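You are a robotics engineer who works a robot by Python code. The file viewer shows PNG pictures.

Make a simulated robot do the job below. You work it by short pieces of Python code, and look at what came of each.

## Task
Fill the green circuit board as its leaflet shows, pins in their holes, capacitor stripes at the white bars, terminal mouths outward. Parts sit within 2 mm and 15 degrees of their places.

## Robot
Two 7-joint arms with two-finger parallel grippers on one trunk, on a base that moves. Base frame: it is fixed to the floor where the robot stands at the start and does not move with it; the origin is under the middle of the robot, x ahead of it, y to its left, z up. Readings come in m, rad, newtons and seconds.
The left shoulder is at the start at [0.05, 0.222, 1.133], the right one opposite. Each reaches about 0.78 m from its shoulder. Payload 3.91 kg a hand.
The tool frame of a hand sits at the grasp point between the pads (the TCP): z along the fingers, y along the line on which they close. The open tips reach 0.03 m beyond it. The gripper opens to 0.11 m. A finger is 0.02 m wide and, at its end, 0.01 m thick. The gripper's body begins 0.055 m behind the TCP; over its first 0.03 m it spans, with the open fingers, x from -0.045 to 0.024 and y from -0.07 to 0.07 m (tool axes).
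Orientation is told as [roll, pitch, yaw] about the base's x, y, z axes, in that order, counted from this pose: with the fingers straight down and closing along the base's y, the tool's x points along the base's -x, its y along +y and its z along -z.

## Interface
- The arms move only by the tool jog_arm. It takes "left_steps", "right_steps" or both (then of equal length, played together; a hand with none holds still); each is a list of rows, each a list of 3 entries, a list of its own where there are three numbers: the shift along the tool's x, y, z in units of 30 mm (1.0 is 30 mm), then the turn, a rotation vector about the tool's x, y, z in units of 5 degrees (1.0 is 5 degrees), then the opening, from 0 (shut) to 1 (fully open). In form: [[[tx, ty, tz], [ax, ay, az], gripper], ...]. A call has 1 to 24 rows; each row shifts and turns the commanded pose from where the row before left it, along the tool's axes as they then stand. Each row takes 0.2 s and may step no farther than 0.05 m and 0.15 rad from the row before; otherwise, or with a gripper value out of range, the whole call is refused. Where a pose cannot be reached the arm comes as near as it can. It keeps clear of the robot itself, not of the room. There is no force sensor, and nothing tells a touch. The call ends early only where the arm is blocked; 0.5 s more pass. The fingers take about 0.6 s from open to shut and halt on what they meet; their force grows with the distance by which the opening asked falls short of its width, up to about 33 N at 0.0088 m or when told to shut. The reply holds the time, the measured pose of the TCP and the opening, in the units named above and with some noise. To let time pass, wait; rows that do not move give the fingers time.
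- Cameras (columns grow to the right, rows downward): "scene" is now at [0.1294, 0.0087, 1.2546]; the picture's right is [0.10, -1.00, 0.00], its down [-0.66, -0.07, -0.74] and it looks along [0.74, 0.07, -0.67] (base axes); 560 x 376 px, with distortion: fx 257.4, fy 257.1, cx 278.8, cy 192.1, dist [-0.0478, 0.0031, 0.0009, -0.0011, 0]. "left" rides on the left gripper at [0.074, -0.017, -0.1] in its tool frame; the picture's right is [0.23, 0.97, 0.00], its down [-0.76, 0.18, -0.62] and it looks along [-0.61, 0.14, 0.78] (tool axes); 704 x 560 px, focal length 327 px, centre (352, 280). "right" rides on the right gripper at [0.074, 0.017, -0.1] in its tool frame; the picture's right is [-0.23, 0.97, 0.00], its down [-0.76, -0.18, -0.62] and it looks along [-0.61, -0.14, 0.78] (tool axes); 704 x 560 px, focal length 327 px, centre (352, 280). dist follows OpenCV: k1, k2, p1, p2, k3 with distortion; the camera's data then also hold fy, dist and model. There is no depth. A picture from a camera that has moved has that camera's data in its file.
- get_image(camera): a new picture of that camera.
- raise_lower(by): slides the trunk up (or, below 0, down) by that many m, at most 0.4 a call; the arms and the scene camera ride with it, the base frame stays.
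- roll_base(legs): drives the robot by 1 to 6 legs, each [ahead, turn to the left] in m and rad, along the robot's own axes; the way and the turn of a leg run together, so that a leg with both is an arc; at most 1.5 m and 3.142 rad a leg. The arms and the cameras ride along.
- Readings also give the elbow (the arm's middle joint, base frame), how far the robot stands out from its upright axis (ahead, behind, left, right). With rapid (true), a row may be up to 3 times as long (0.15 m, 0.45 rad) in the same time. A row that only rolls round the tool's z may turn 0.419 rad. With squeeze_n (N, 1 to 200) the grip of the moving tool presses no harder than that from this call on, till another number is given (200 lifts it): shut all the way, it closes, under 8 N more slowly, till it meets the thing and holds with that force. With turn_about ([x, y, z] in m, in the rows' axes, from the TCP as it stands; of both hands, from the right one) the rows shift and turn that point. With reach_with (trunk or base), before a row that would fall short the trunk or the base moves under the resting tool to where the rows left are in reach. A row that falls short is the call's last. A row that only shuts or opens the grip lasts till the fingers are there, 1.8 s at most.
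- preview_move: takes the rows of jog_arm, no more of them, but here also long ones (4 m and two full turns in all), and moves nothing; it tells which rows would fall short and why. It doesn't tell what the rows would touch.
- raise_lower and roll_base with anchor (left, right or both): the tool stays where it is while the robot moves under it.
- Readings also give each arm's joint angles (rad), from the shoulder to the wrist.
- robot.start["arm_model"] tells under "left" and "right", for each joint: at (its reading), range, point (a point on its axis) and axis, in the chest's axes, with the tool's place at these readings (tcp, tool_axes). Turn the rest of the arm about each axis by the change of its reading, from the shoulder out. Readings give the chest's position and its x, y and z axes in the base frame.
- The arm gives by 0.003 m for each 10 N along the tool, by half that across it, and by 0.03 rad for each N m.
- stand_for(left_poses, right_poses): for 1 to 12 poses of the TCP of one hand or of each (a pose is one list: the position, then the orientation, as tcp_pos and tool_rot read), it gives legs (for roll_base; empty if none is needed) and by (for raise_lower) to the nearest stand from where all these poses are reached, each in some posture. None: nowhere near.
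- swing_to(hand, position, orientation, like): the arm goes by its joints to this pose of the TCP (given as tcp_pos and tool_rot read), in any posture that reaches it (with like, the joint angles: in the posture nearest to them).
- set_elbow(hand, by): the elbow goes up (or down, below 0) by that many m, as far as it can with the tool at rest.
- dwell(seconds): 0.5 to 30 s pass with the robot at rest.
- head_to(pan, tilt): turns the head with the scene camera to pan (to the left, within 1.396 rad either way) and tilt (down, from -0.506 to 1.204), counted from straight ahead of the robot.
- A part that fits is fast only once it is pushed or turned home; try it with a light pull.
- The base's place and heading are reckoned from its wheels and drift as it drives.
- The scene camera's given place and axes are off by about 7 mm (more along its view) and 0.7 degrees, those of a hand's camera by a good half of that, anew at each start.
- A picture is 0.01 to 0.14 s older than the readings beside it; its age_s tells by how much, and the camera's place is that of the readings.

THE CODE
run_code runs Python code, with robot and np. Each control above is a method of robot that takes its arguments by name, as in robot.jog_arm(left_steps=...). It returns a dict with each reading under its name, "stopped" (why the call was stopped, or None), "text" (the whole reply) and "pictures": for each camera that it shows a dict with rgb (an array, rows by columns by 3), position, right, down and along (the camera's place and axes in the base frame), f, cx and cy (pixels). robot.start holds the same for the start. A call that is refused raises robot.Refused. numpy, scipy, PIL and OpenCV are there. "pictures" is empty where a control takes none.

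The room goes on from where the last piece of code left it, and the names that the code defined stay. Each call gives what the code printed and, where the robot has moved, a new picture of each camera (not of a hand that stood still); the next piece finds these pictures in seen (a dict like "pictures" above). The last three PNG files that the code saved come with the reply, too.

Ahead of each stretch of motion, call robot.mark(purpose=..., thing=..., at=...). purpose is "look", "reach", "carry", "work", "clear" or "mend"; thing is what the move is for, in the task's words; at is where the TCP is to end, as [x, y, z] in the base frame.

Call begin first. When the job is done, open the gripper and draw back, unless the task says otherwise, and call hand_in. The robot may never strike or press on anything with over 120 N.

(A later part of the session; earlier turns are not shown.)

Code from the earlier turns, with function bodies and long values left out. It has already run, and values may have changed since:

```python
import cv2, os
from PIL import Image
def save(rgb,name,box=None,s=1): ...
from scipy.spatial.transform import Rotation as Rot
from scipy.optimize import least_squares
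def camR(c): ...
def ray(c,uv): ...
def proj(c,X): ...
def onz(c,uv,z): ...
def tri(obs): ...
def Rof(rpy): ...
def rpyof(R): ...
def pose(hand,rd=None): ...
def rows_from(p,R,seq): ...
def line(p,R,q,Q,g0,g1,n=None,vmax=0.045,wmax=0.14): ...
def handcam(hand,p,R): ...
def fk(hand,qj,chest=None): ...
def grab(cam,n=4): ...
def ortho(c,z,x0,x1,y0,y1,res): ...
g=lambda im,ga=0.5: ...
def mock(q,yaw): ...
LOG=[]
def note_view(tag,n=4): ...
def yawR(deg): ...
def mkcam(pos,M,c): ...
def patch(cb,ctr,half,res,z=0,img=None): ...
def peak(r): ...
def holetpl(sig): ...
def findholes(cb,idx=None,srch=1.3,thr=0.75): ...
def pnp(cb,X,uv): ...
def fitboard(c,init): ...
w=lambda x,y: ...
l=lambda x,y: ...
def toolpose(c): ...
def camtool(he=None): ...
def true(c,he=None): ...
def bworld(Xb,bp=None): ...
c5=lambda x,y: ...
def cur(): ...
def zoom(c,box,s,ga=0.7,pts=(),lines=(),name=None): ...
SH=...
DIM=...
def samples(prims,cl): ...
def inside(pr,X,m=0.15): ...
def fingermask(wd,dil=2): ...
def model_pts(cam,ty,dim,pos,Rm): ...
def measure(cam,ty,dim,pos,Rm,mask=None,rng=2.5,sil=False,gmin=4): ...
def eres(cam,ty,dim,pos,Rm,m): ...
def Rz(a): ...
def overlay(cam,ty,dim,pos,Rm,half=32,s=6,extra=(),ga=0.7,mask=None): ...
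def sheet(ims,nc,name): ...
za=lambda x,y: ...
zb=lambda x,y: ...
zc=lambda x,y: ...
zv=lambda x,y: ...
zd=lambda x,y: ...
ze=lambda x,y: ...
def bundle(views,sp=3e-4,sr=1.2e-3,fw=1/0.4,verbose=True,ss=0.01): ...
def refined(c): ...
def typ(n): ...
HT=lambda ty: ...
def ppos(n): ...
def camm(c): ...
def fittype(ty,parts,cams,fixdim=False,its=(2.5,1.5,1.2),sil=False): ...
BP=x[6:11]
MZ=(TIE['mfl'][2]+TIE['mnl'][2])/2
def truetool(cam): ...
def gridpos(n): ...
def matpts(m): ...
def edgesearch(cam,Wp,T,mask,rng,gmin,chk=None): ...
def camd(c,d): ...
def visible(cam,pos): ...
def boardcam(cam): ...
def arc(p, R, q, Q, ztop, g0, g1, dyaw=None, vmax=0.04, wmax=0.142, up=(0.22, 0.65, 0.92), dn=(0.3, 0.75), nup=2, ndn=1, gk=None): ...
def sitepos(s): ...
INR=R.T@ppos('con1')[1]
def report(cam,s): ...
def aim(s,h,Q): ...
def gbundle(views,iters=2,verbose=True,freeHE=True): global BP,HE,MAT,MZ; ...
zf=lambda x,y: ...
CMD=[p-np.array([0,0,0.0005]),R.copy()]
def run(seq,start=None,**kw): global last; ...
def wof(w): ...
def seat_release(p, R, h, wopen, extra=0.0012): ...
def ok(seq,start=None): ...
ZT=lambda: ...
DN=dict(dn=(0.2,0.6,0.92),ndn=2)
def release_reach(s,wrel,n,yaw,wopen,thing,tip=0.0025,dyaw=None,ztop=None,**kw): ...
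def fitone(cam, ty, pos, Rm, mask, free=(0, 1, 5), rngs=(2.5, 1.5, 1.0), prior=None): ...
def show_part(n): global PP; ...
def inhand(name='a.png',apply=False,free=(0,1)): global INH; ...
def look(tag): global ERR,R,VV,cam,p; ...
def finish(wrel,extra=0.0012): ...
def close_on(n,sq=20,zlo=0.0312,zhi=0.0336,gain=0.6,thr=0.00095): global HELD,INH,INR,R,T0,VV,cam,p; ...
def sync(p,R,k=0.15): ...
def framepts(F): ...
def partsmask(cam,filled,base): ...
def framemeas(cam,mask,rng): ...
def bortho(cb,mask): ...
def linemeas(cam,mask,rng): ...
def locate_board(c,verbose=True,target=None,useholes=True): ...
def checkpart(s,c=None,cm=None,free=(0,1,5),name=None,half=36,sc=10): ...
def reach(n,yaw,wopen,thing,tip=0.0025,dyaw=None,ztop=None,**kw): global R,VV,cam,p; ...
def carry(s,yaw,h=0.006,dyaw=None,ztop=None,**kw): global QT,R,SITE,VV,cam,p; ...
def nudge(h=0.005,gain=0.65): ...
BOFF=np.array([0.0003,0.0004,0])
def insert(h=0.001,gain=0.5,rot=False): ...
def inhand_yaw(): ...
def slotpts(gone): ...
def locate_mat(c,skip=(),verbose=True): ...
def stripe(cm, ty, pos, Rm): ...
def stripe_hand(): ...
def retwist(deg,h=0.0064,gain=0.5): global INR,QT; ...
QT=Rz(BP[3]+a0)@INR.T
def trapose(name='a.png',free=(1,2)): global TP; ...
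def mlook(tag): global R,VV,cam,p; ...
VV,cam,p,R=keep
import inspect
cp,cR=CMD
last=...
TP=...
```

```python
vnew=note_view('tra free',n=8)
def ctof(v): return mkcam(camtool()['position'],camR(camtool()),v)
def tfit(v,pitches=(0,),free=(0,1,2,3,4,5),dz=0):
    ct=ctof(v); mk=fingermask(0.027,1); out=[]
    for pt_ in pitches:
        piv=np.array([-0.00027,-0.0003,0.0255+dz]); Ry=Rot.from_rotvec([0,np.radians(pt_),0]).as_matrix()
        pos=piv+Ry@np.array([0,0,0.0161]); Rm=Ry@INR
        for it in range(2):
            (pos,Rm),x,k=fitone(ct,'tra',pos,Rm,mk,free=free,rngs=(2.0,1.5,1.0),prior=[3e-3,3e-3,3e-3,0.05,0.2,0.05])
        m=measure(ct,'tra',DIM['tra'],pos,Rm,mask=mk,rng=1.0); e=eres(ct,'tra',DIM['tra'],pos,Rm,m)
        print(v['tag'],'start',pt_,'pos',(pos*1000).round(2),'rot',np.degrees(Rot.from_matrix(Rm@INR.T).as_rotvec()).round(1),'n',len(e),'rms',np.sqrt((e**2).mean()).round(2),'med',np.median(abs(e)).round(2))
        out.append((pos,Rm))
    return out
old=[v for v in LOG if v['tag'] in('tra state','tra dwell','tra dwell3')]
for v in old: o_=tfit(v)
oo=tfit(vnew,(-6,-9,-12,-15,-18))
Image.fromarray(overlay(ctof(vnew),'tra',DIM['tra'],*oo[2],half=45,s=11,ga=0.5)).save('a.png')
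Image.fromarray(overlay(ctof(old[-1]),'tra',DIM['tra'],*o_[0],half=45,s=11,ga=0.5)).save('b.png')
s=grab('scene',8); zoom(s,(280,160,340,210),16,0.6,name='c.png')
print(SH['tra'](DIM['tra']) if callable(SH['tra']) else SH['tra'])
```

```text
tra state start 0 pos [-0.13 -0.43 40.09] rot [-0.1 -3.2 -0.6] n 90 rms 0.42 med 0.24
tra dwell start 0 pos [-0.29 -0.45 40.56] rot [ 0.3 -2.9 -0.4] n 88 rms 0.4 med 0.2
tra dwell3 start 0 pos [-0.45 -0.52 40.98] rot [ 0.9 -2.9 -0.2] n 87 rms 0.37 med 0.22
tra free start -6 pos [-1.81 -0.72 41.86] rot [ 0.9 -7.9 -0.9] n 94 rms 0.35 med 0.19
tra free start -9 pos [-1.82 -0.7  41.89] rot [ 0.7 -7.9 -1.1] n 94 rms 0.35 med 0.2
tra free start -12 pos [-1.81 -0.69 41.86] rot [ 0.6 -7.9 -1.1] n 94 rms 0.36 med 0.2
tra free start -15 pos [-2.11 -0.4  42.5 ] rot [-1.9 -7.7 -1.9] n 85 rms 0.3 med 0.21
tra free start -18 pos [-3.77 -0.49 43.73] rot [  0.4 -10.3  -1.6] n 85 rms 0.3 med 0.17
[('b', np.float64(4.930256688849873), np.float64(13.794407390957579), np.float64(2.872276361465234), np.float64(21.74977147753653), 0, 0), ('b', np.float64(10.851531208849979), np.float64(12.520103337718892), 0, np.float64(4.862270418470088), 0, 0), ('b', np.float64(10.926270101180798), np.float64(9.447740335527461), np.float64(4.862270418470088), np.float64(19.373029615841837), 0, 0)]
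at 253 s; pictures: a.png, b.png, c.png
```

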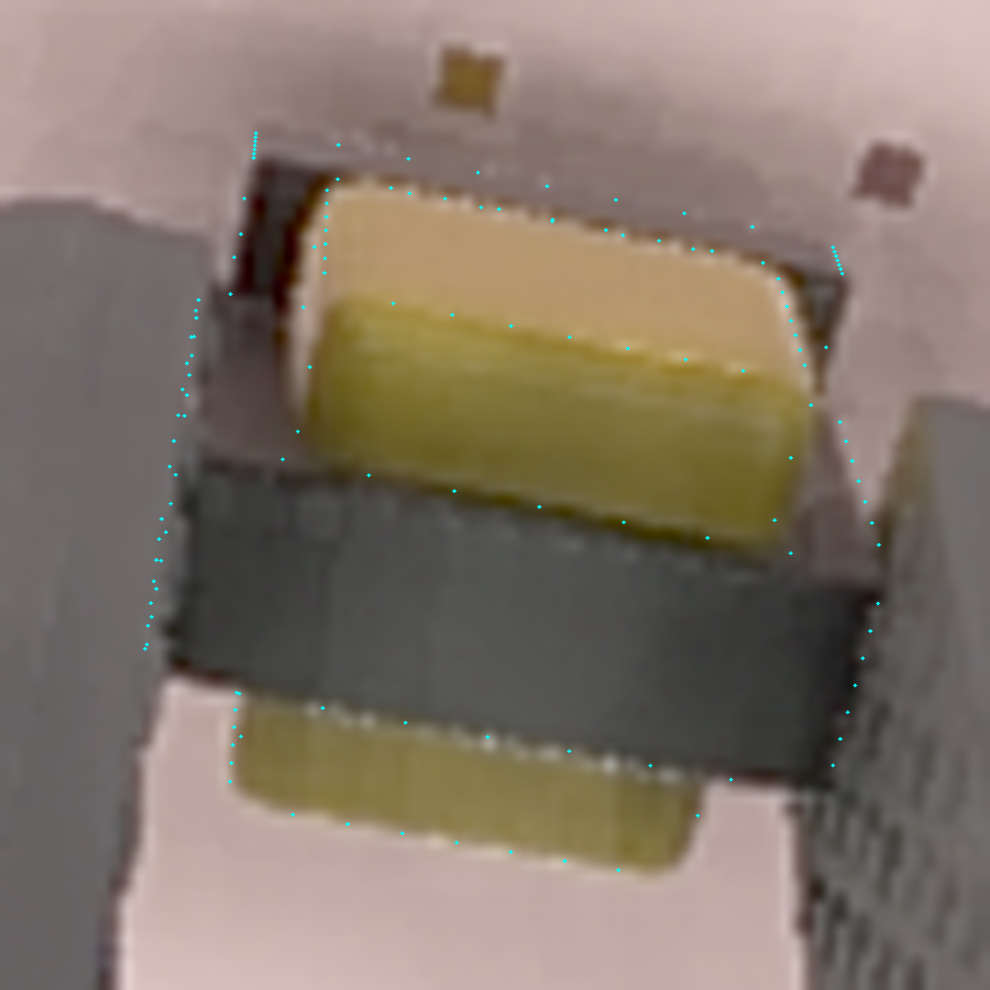

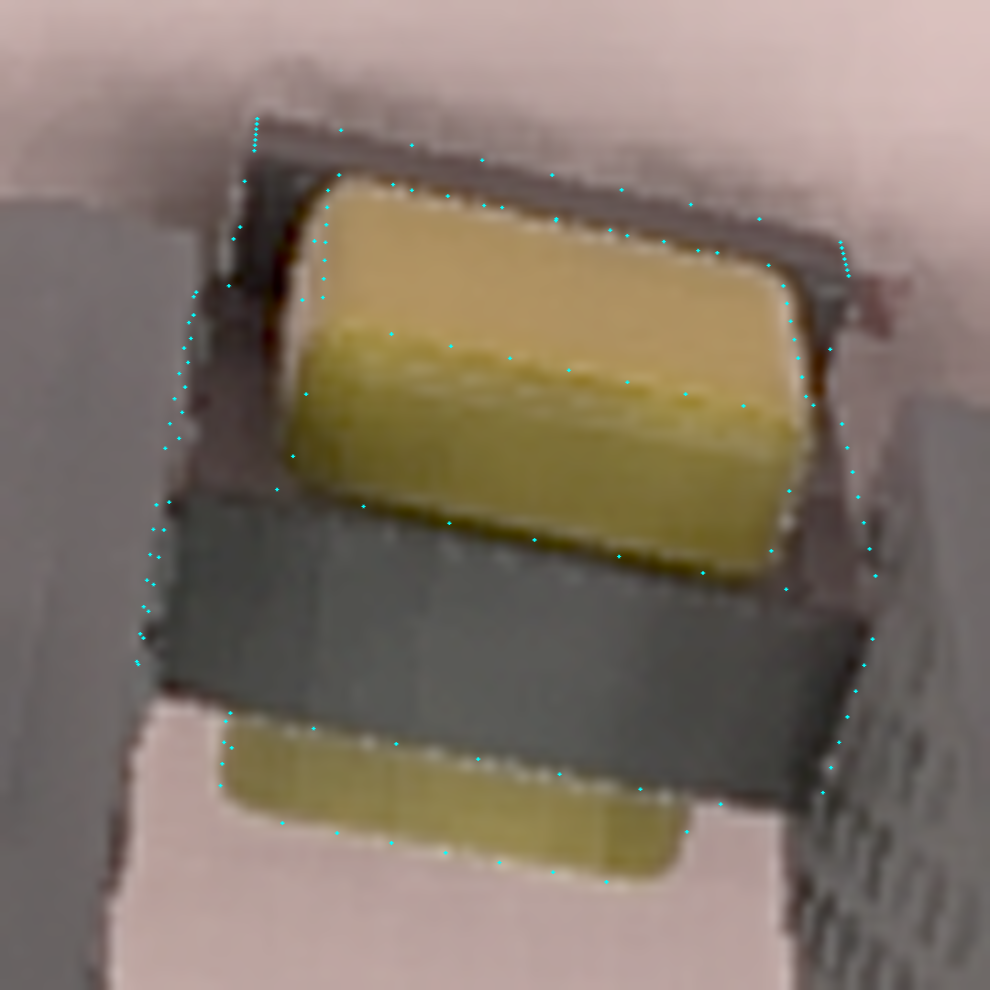

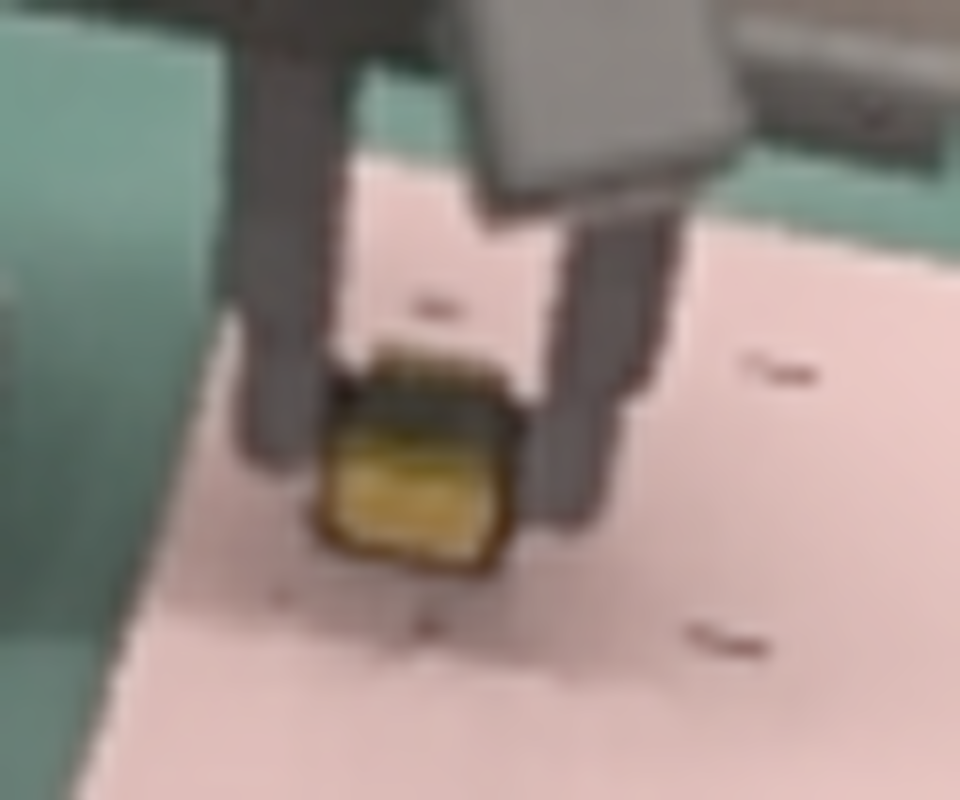

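```python
old=[v for v in LOG if v['tag'] in('tra state','tra dwell','tra dwell2','tra dwell3')]
mk=fingermask(0.027,1); DT=DIM['tra']
Rm0=ppos('tra')[1]
truth={'tra state':[-0.23,-0.53,41.54],'tra dwell':[-0.24,-0.52,41.59],'tra dwell2':[-0.25,-0.61,41.6],'tra dwell3':[-0.27,-0.56,41.67]}
B={}
for v in old[:3]:
    cm=locate_mat(v); p_,R_=truetool(cm); Rin=R_.T@Rm0; pos=np.array(truth[v['tag']])/1000
    print(np.degrees(Rot.from_matrix(Rin@INR.T).as_rotvec()).round(2))
    m=measure(ctof(v),'tra',DT,pos,Rin,mask=mk,rng=1.5); e=eres(ctof(v),'tra',DT,pos,Rin,m)/m[3]
    for i,ee in zip(m[0],e): B.setdefault(i,[]).append(ee)
B={i:np.mean(e) for i,e in B.items() if len(e)==3 and np.std(e)<0.2}
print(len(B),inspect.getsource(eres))
def dfit(v,pos,Rm,free=(0,1,2,3,4,5)):
    ct=ctof(v); x=np.zeros(6); fr=list(free); pr=np.array([3e-3,3e-3,3e-3,0.01,0.2,0.01])
    mkp=lambda x:(pos+x[:3],Rot.from_rotvec(x[3:]).as_matrix()@Rm)
    for rng in (1.5,1.5,1.5):
        m=measure(ct,'tra',DT,*mkp(x),mask=mk,rng=rng); sel=np.array([i in B for i in m[0]]); m=tuple(a[sel] for a in m); b=np.array([B[i] for i in m[0]])*m[3]
        def f(y):
            z=x.copy(); z[fr]=y; return np.r_[(eres(ct,'tra',DT,*mkp(z),m)-b)/0.15,y/pr[fr]]
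        r=least_squares(f,x[fr],x_scale=1e-3,loss='cauchy',f_scale=1.5); x[fr]=r.x
    P_,R_=mkp(x); sd=np.sqrt(np.diag(np.linalg.inv(r.jac.T@r.jac)))
    print(v['tag'],'pos',(P_*1000).round(2),'rot',np.degrees(Rot.from_matrix(R_@INR.T).as_rotvec()).round(2),'n',len(b),'med',np.median(abs(r.fun[:-6]*0.15)).round(2),'sd',(sd*[1e3,1e3,1e3,57,57,57]).round(2))
    return P_,R_
for v in old: dfit(v,np.array(truth[v['tag']])/1000,INR)
for st,pt_ in (((-1.6,-0.6,42.5),-5),((-2.2,-0.6,43.3),-6.5),((-1.2,-0.6,41.8),-4)):
    for v in (VV,vnew): oo=dfit(v,np.array(st)/1000,Rot.from_rotvec([0,np.radians(pt_),0]).as_matrix()@INR)
```

```text
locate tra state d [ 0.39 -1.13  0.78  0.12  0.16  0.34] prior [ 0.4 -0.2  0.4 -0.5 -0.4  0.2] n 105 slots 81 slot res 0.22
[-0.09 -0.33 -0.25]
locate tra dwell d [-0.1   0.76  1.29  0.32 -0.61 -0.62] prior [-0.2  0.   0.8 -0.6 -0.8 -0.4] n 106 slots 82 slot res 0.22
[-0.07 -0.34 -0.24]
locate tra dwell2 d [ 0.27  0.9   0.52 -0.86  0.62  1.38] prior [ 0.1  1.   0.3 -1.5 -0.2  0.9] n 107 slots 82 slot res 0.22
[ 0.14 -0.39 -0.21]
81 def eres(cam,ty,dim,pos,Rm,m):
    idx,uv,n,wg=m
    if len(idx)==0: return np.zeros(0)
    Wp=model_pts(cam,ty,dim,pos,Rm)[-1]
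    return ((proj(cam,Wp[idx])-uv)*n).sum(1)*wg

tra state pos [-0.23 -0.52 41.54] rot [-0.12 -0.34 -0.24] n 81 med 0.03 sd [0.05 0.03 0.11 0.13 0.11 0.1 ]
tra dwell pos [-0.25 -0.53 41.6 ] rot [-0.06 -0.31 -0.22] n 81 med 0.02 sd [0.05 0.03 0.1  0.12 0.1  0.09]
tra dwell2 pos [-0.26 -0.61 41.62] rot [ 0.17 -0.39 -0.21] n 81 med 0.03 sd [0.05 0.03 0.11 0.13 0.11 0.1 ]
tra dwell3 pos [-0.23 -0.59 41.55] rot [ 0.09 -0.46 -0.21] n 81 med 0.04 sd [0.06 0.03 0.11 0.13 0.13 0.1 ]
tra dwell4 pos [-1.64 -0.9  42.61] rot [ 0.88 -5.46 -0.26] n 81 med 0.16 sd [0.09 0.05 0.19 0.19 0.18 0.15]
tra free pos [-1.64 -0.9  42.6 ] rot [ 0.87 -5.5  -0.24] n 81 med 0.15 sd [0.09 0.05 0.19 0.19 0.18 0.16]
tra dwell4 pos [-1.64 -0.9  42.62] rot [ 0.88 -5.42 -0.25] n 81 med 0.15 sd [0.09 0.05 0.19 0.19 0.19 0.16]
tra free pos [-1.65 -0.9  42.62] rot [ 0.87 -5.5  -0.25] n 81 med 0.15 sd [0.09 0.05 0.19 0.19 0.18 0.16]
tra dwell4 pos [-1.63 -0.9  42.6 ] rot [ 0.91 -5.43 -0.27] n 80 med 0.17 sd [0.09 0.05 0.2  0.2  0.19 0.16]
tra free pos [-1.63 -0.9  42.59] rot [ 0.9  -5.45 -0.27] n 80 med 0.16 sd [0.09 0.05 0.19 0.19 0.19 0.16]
at 253 s; pictures: none, as the robot has not moved
```

```python
TRP=dfit(vnew,np.array([-1.64,-0.9,42.6])/1000,Rot.from_rotvec(np.radians([0.87,-5.47,-0.25])).as_matrix()@INR)
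print([ (i,v['tag']) for i,v in enumerate(LOG)][-16:])
def fedges(v):
    ct=ctof(v); w=v['rd']['left_width']; out=[]
    im=v['rgb'].astype(np.float32)
    for sy,sx in((-1,0.01),(1,-0.01)):
        zs=np.linspace(-0.015,0.008,12) if sy<0 else np.linspace(-0.02,0.0,12)
        ys=np.arange(-2.5,2.51,0.05)/1000
        X=np.array([[[sx,sy*w/2+y,z] for y in ys] for z in zs]); U=proj(ct,X.reshape(-1,3)).reshape(len(zs),len(ys),2).astype(np.float32)
        pr=cv2.remap(im,U[...,0],U[...,1],cv2.INTER_CUBIC).sum(2)
        o=[]
        for r_ in pr:
            lo,hi=(r_[:15].mean(),r_[-15:].mean()); 
            if abs(hi-lo)<80: continue
            o.append(ys[np.argmin(abs(r_-(lo+hi)/2))]*1000)
        out.append((np.median(o).round(2) if o else None,len(o)))
    return w,out
for v in LOG[-22:]: print(v['tag'],fedges(v))
```

```text
tra free pos [-1.64 -0.9  42.6 ] rot [ 0.91 -5.47 -0.25] n 81 med 0.17 sd [0.09 0.05 0.2  0.18 0.2  0.15]
[(106, 'pre blk1'), (107, 'grasp blk1'), (108, 'hover blkL'), (109, 'in blkL'), (110, 'seat blkL'), (111, 'pre tra'), (112, 'grasp tra'), (113, 'lift tra'), (114, 'hold tra'), (115, 'hold2 tra'), (116, 'tra state'), (117, 'tra dwell'), (118, 'tra dwell2'), (119, 'tra dwell3'), (120, 'tra dwell4'), (121, 'tra free')]
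seat purC (0.0112, [(np.float64(-0.63), 12), (np.float64(0.85), 9)])
pre blk2 (0.0253, [(np.float64(-0.33), 8), (np.float64(0.77), 12)])
grasp blk2 (0.0147, [(np.float64(-0.5), 9), (np.float64(0.95), 12)])
hover blkR (0.0147, [(np.float64(-0.55), 7), (np.float64(0.85), 12)])
in blkR (0.0147, [(np.float64(-0.63), 6), (np.float64(0.85), 12)])
seat blkR (0.0147, [(np.float64(-0.15), 6), (np.float64(0.85), 12)])
pre blk1 (0.0236, [(np.float64(-0.4), 9), (np.float64(1.0), 12)])
grasp blk1 (0.0149, [(np.float64(-0.3), 4), (np.float64(0.75), 12)])
hover blkL (0.015, [(np.float64(-0.48), 8), (np.float64(0.7), 12)])
in blkL (0.015, [(np.float64(-0.48), 8), (np.float64(0.7), 12)])
seat blkL (0.015, [(np.float64(-0.48), 8), (np.float64(0.7), 12)])
pre tra (0.0366, [(np.float64(0.17), 8), (np.float64(0.9), 12)])
grasp tra (0.0271, [(np.float64(-0.25), 9), (np.float64(0.9), 12)])
lift tra (0.0273, [(np.float64(-0.35), 7), (np.float64(0.9), 12)])
hold tra (0.0269, [(np.float64(-0.3), 11), (np.float64(0.85), 12)])
hold2 tra (0.0269, [(np.float64(-0.3), 11), (np.float64(0.85), 12)])
tra state (0.0269, [(np.float64(-0.3), 11), (np.float64(0.85), 12)])
tra dwell (0.0269, [(np.float64(-0.33), 10), (np.float64(0.85), 12)])
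tra dwell2 (0.027, [(np.float64(-0.35), 11), (np.float64(0.77), 12)])
tra dwell3 (0.027, [(np.float64(-0.4), 10), (np.float64(0.67), 12)])
tra dwell4 (0.027, [(np.float64(-0.35), 11), (np.float64(0.77), 12)])
tra free (0.027, [(np.float64(-0.33), 12), (np.float64(0.77), 12)])
at 253 s; pictures: none, as the robot has not moved
```

```python
import io,contextlib
P0,Rm0=ppos('tra'); ims=[]
for i,v in enumerate(LOG[:113]):
    if not (v['tag'].startswith('pre') or v['tag']=='grasp tra'): continue
    if 'onmat' in v and 'tra' not in v['onmat']: pass
    try:
        with contextlib.redirect_stdout(io.StringIO()): cm=locate_mat(v)
    except Exception as e:
        continue
    u=proj(cm,np.array([P0+[0,0,0.01]]))[0]
    if not(40<u[0]<664 and 40<u[1]<330) or (P0-cm['position'])@cm['along']<0: continue
    mk_=fingermask(v['rd']['left_width'],2)
    (pos,Rm),x,k=fitone(cm,'tra',P0,Rm0,mk_,free=(0,1,5),rngs=(2,1.5,1.0))
    p_,R_=truetool(cm)
    print(i,v['tag'],'cam rel',((cm['position']-P0)*1000).round(0),'shift',(x[:2]*1000).round(2),np.degrees(x[5]).round(1),'n',k,'in tool',(R_.T@(pos-p_)*1000).round(2) if 'tra' in v['tag'] else '')
    ims.append((i,overlay(cm,'tra',DT,pos,Rm,half=45,s=5,ga=0.5)))
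sel=ims[-8:]
print([i for i,_ in sel])
Image.fromarray(np.vstack([np.hstack([a for _,a in sel[:4]]),np.hstack([a for _,a in sel[4:8]])])).save('a.png')
v=LOG[111]; cm=locate_mat(v); Image.fromarray(overlay(cm,'tra',DT,P0,Rm0,half=48,s=11,ga=0.45)).save('b.png')
```

```text
11 press conF cam rel [-103.   89.  131.] shift [0.16 0.01] 0.2 n 135 in tool 
13 press2 conF cam rel [-102.   89.  132.] shift [ 0.56 -0.33] 0.2 n 135 in tool 
16 pre con2 cam rel [ -34. -117.  133.] shift [-0.  0.] -0.1 n 108 in tool 
20 press conN cam rel [-134.   87.  133.] shift [ 0.65 -0.31] -1.0 n 66 in tool 
28 pre btnA cam rel [ -17. -111.  131.] shift [-0.1  -0.03] 0.7 n 140 in tool 
43 pre term1 cam rel [  72. -116.  134.] shift [0.26 0.01] 1.7 n 27 in tool 
55 pre relB cam rel [-86. -68. 134.] shift [ 0.03 -0.05] 1.3 n 128 in tool 
75 pre ind1 cam rel [-71. -61. 133.] shift [ 0.11 -0.07] -0.5 n 89 in tool 
85 pre pur1 cam rel [-19.  -9. 136.] shift [ 0.07 -0.03] 0.4 n 102 in tool 
106 pre blk1 cam rel [ -68. -161.  137.] shift [0.07 0.24] -0.5 n 141 in tool 
111 pre tra cam rel [-72. -17. 137.] shift [ 0.06 -0.01] 0.5 n 124 in tool [ 0.16  0.45 36.77]
112 grasp tra cam rel [-72. -17. 137.] shift [ 0.08 -0.06] 0.5 n 81 in tool [-0.03 -0.22 36.72]
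[28, 43, 55, 75, 85, 106, 111, 112]
locate pre tra d [-0.26  1.34 -0.17 -0.03  1.09 -0.08] prior [ 0.5  0.9 -0.2 -0.1  0.4 -0.3] n 228 slots 76 slot res 0.22
at 253 s; pictures: a.png, b.png
```

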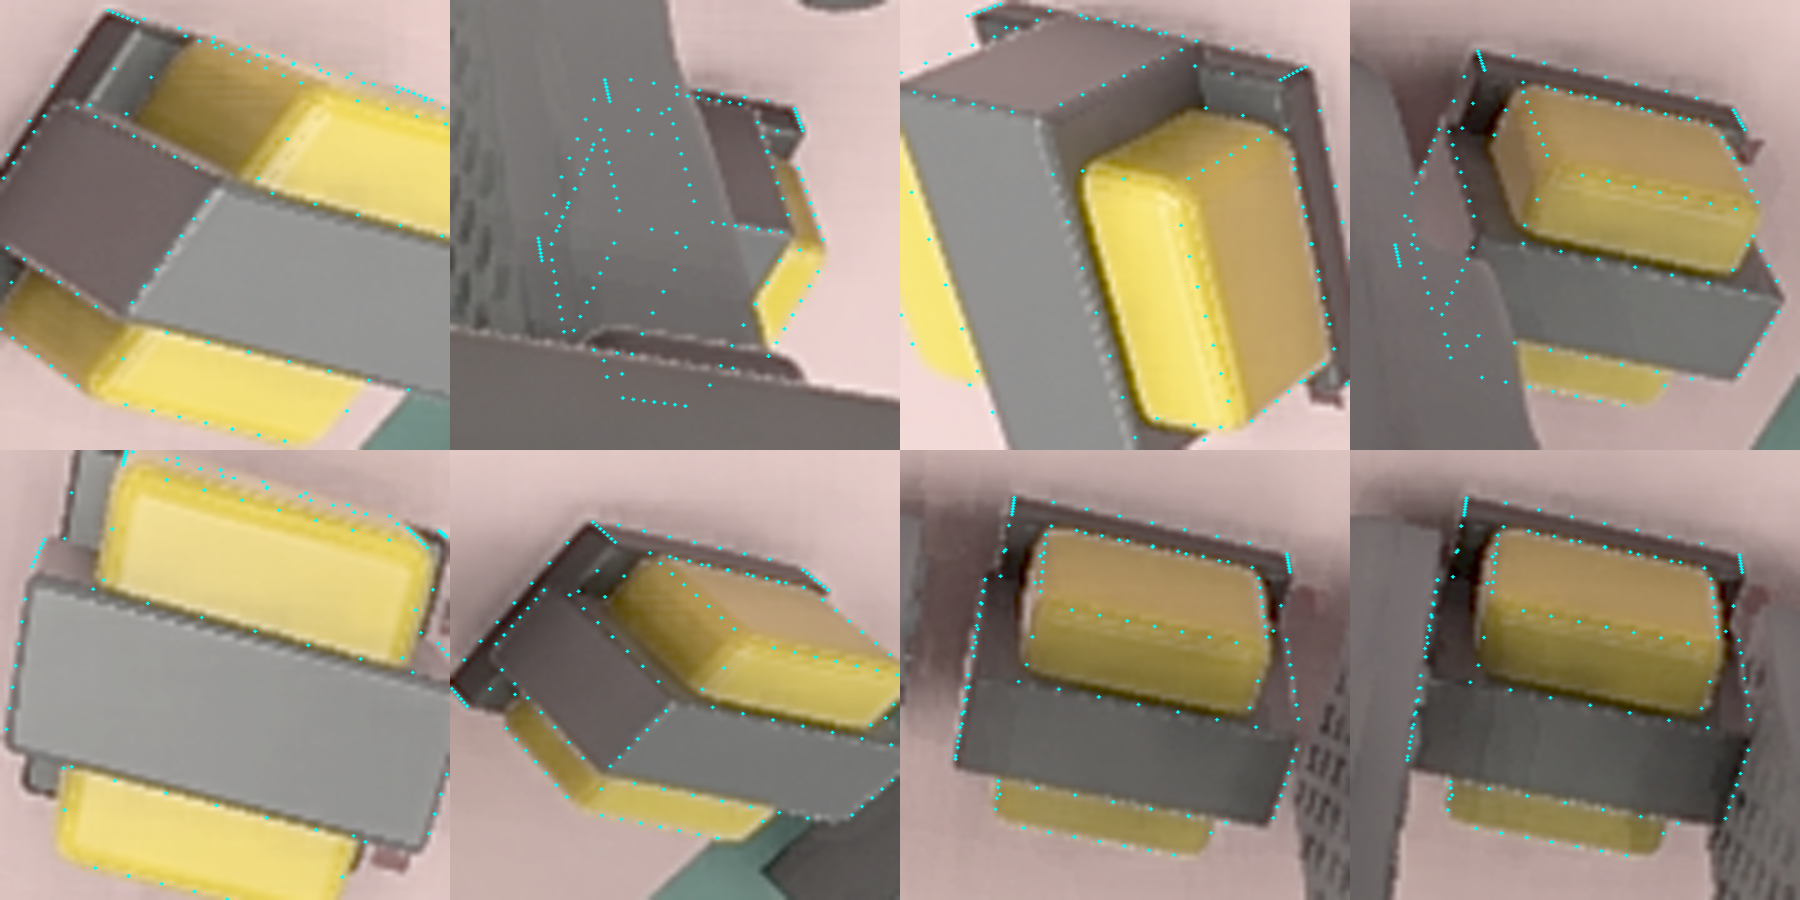

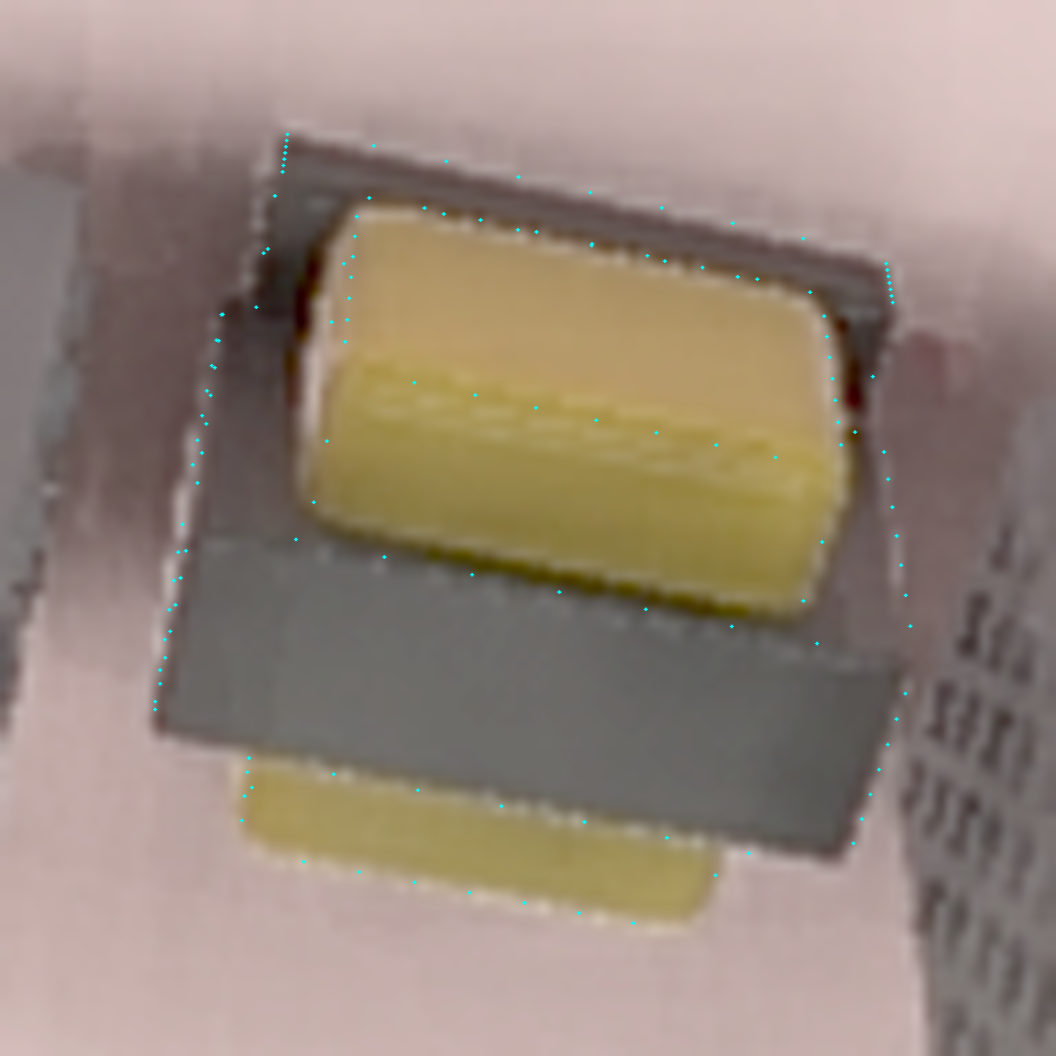

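```python
INR0=INR.copy()
INH=np.array([-1.64,-0.85,42.6])/1000; INR=Rot.from_rotvec(np.radians([0.8,-5.47,-0.25])).as_matrix()@INR0
print(sitepos('trafo'),BOFF,DN)
carry('trafo',0,h=0.0072,ztop=MZ+INH[2]+0.042)
print('ERR',(ERR*1000).round(2),'part tilt deg',np.degrees(Rot.from_matrix(Rz(-BP[3])@R@INR).as_rotvec()).round(2))
o_=dfit(VV,INH,INR)
```

```text
[0.517  0.2483 0.8152] [0.0003 0.0004 0.    ] {'dn': (0.2, 0.6, 0.92), 'ndn': 2}
t 255.8 rows 11 stopped None tcp [0.5205, 0.2501, 0.8652] rot [0.015, 0.099, 0.013] w 0.027 cmd [0.5198 0.2489 0.865 ]
locate hover trafo d [ 0.61  0.12  0.29  0.57  0.15 -1.31] frame [-0.24 -0.44  0.64] holes 0 / 0 med None lines 229 0.1 fr 131
part-site mm [0.71 1.53 6.92] part rpy deg [ 0.13  0.04 -0.09] tool [0.5202 0.2499 0.8647] [1.02 5.57 0.7 ]
  true-cmd mm [ 0.71  1.44 -0.28] mrad [ 2.2  0.7 -1.5]
in hand [-1.64 -0.85 42.6 ] refit shift mm [-0.18 -0.14  0.  ] n 95
ERR [0.68 1.54 6.92] part tilt deg [ 0.13  0.04 -0.09]
hover trafo pos [-2.32 -0.94 44.84] rot [0.55 2.11 0.4 ] n 80 med 0.28 sd [0.11 0.07 0.25 0.32 0.2  0.23]
at 256 s; pictures: scene, left, a.png
```

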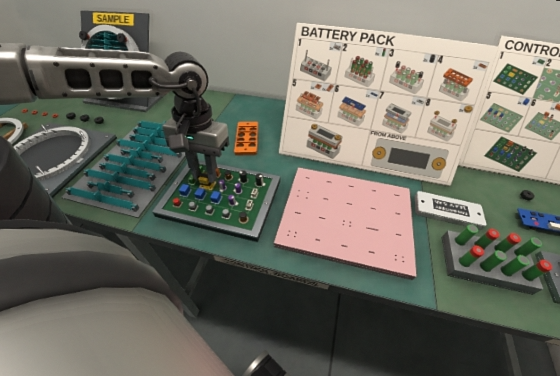

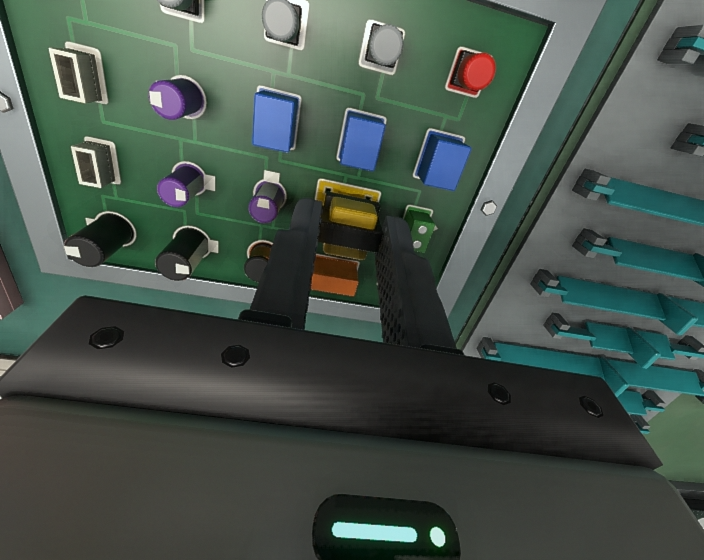

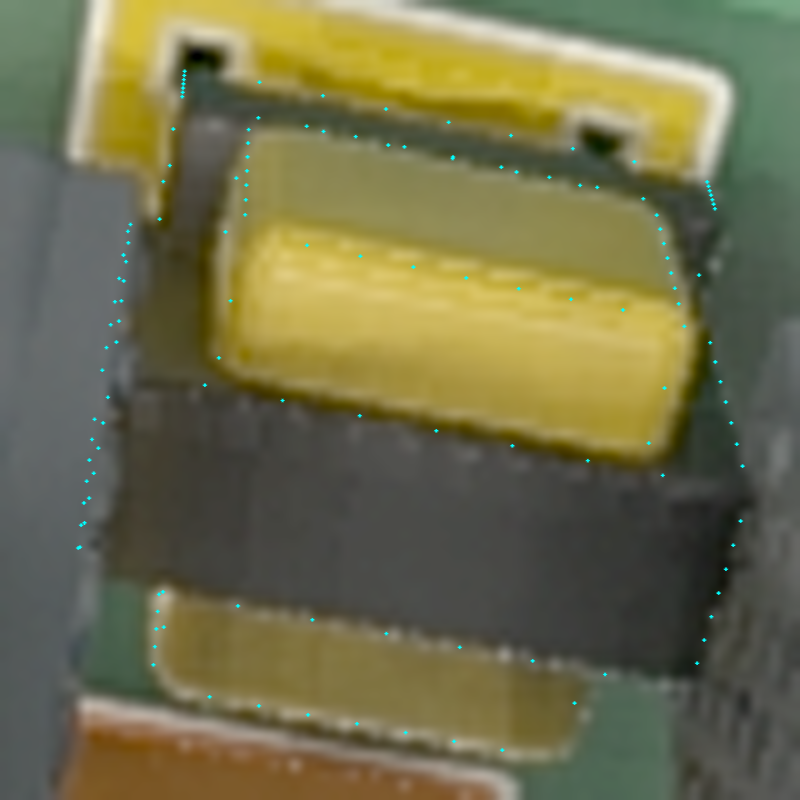

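```python
box=(305,170,400,265)
def cur_lines(v,pos,Rm):
    ct=ctof(v); W=lambda x,y,z: proj(ct,np.array([pos+Rm@np.array([x,y,z])/1000]))[0]
    return [(W(-10.85,-12.5,0),W(-10.85,12.5,0)),(W(4.93,-13.8,21.75),W(4.93,13.8,21.75))]
print(INR.round(3))
a=zoom(vnew,box,9,0.6,lines=cur_lines(vnew,INH,INR)); b=zoom(VV,box,9,0.6,lines=cur_lines(VV,INH,INR))
Image.fromarray(np.hstack([a,b])).save('a.png')
a=zoom(vnew,box,9,0.6); b=zoom(VV,box,9,0.6)
Image.fromarray(np.hstack([a,b])).save('b.png')
def prof(v,ys=(-6,6)):
    ct=ctof(v); xs=np.arange(-16,22,0.25); yy=np.linspace(*ys,15)
    X=np.array([[INH+INR@np.array([x,y,0])/1000 for y in yy] for x in xs]); U=proj(ct,X.reshape(-1,3)).reshape(len(xs),len(yy),2).astype(np.float32)
    return xs,cv2.remap(v['rgb'].astype(np.float32),U[...,0],U[...,1],cv2.INTER_CUBIC).mean(1)
xs,pa=prof(vnew); _,pb=prof(VV)
for x,u,w in list(zip(xs,pa,pb))[10:50]: print(x,u.round(0),w.round(0))
```

```text
[[-0.995  0.004  0.096]
 [ 0.005  1.     0.015]
 [-0.096  0.016 -0.995]]
-13.5 [77. 56. 49.] [157. 127.   9.]
-13.25 [74. 54. 47.] [159. 129.  13.]
-13.0 [73. 53. 47.] [161. 132.  19.]
-12.75 [73. 53. 47.] [159. 131.  22.]
-12.5 [73. 54. 49.] [149. 122.  22.]
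-12.25 [73. 54. 49.] [133. 108.  17.]
-12.0 [72. 54. 48.] [113.  90.  11.]
-11.75 [70. 51. 46.] [93. 72.  5.]
-11.5 [68. 50. 45.] [81. 63.  4.]
-11.25 [68. 50. 45.] [80. 64. 12.]
-11.0 [69. 52. 47.] [79. 67. 23.]
-10.75 [69. 52. 48.] [66. 58. 24.]
-10.5 [66. 50. 47.] [46. 43. 19.]
-10.25 [64. 47. 44.] [31. 32. 16.]
-10.0 [64. 46. 42.] [25. 30. 17.]
-9.75 [62. 43. 36.] [24. 29. 17.]
-9.5 [63. 41. 30.] [26. 31. 16.]
-9.25 [82. 55. 38.] [41. 44. 23.]
-9.0 [111.  80.  56.] [64. 66. 37.]
-8.75 [129.  94.  64.] [81. 80. 45.]
-8.5 [130.  93.  58.] [83. 81. 41.]
-8.25 [129.  90.  51.] [82. 79. 35.]
-8.0 [129.  89.  49.] [82. 79. 33.]
-7.75 [129.  89.  48.] [83. 79. 33.]
-7.5 [130.  89.  48.] [84. 80. 33.]
-7.25 [130.  89.  48.] [85. 80. 33.]
-7.0 [130.  89.  48.] [86. 81. 33.]
-6.75 [130.  89.  48.] [87. 82. 33.]
-6.5 [130.  89.  48.] [89. 83. 34.]
-6.25 [130.  89.  48.] [90. 84. 34.]
-6.0 [130.  90.  48.] [92. 85. 35.]
-5.75 [130.  90.  47.] [93. 86. 34.]
-5.5 [130.  89.  46.] [93. 86. 33.]
-5.25 [130.  89.  45.] [93. 85. 29.]
-5.0 [129.  89.  43.] [93. 83. 23.]
-4.75 [128.  90.  41.] [99. 85. 18.]
-4.5 [127.  92.  40.] [116.  98.  23.]
-4.25 [123.  89.  35.] [140. 118.  33.]
-4.0 [111.  81.  26.] [154. 129.  35.]
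-3.75 [99. 72. 16.] [156. 128.  27.]
at 256 s; pictures: a.png, b.png
```

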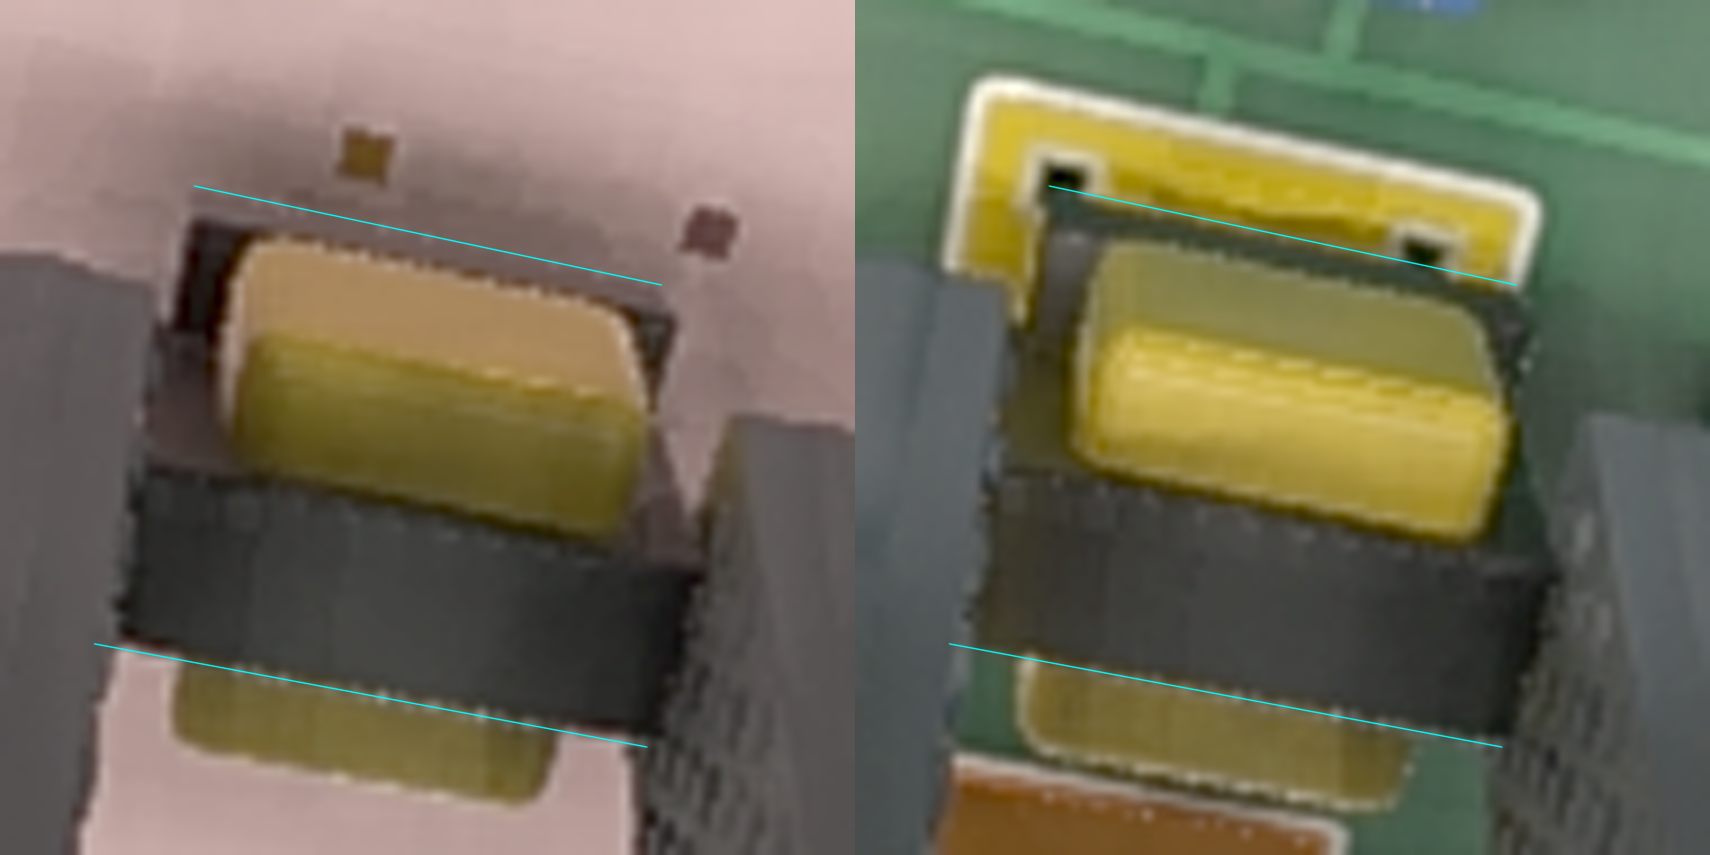

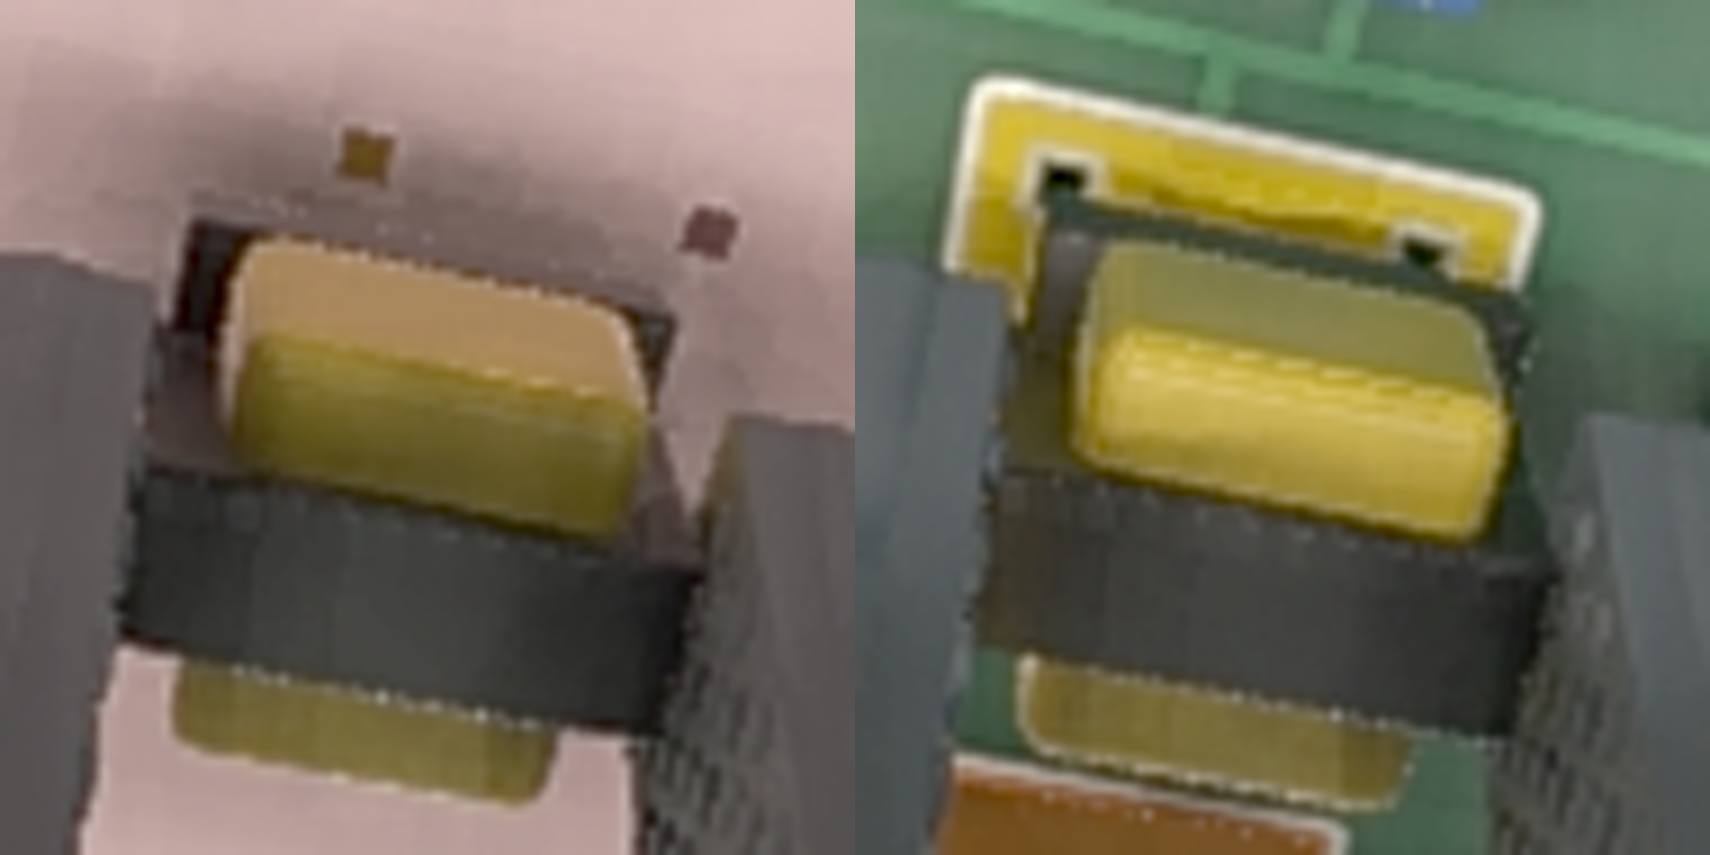

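```python
robot.mark(purpose='work',thing='transformer',at=aim('trafo',0,QT).tolist())
nudge(h=0.0056,gain=0.7)
print((ERR*1000).round(2))
hp=[proj(cam,np.array([sitepos('trafo')+Rz(BP[3])@np.array([sx*0.008,sy*0.01,0])]))[0] for sx in(-1,1) for sy in(-1,1)]
zoom(VV,(305,170,400,265),10,0.6,pts=hp,lines=cur_lines(VV,INH,INR),name='a.png')
```

```text
t 256.3 rows 1 stopped None tcp [0.5191, 0.2471, 0.863] rot [0.015, 0.099, 0.013] w 0.027 cmd [0.5194 0.248  0.8636]
locate low trafo d [-0.26 -0.22 -0.4  -0.74  0.82  0.55] frame [-0.25 -0.43  0.62] holes 0 / 0 med None lines 230 0.1 fr 134
part-site mm [-0.51 -0.11  5.42] part rpy deg [ 0.12  0.02 -0.1 ] tool [0.519  0.2483 0.8632] [1.01 5.55 0.68]
[-0.51 -0.12  5.42]
at 256 s; pictures: scene, a.png
```

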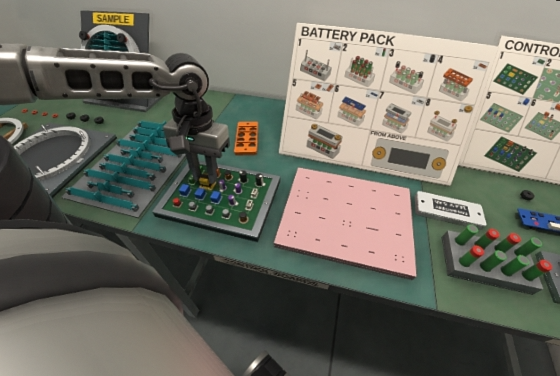

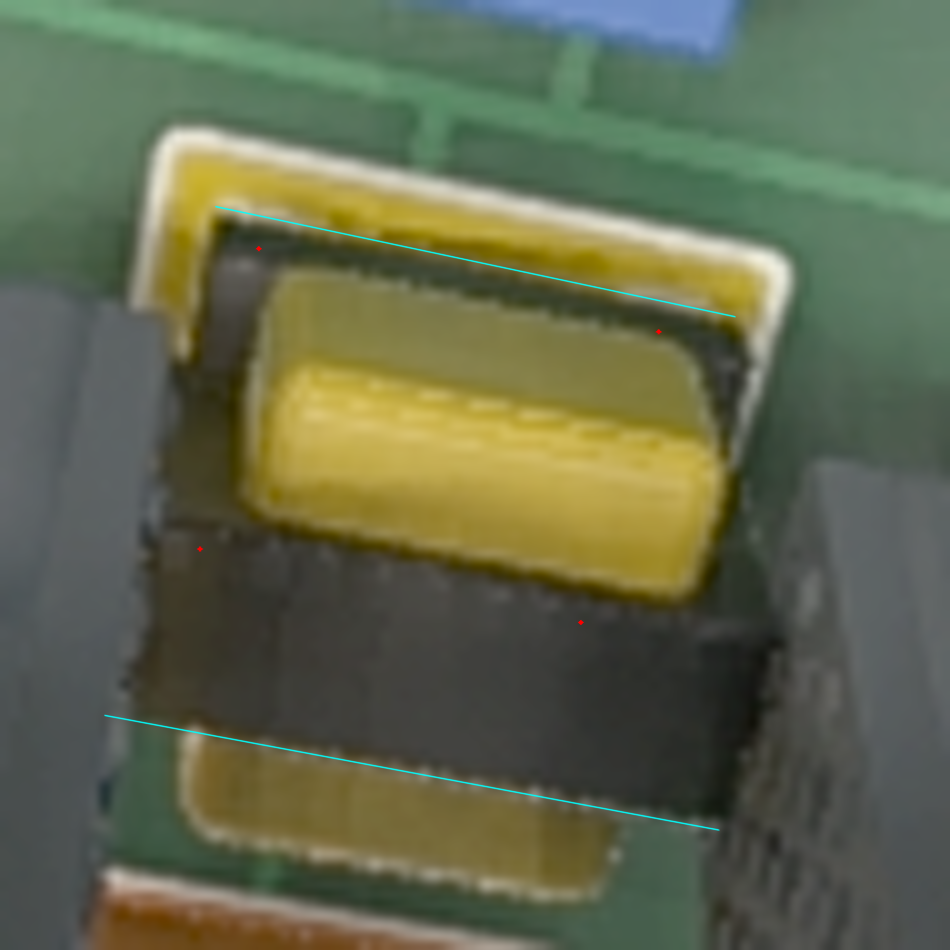

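```python
cp,cR=CMD; h0=ERR[2]; lat=-0.5*ERR[:2]
robot.mark(purpose='work',thing='transformer',at=aim('trafo',0,QT).tolist())
run([(cp+np.r_[lat,hh-h0],cR,0) for hh in (0.0036,0.0012)]); look('in')
print((ERR*1000).round(2),'cmd-true',((CMD[0]-p)*1000).round(2))
zoom(VV,(305,170,400,265),10,0.6,lines=cur_lines(VV,INH,INR),name='a.png')
```

```text
t 257.2 rows 2 stopped None tcp [0.5194, 0.2483, 0.8613] rot [0.015, 0.097, 0.013] w 0.027 cmd [0.5197 0.2481 0.8594]
locate in trafo d [-1.18  0.29  0.27  2.43  0.15  0.01] frame [-0.22 -0.42  0.51] holes 0 / 0 med None lines 242 0.12 fr 127
part-site mm [-0.4  -0.19  1.45] part rpy deg [ 0.15 -0.03 -0.07] tool [0.5191 0.2482 0.8593] [1.04 5.5  0.71]
[-0.4  -0.2   1.45] cmd-true [ 0.61 -0.09  0.16]
at 257 s; pictures: scene, left, a.png
```

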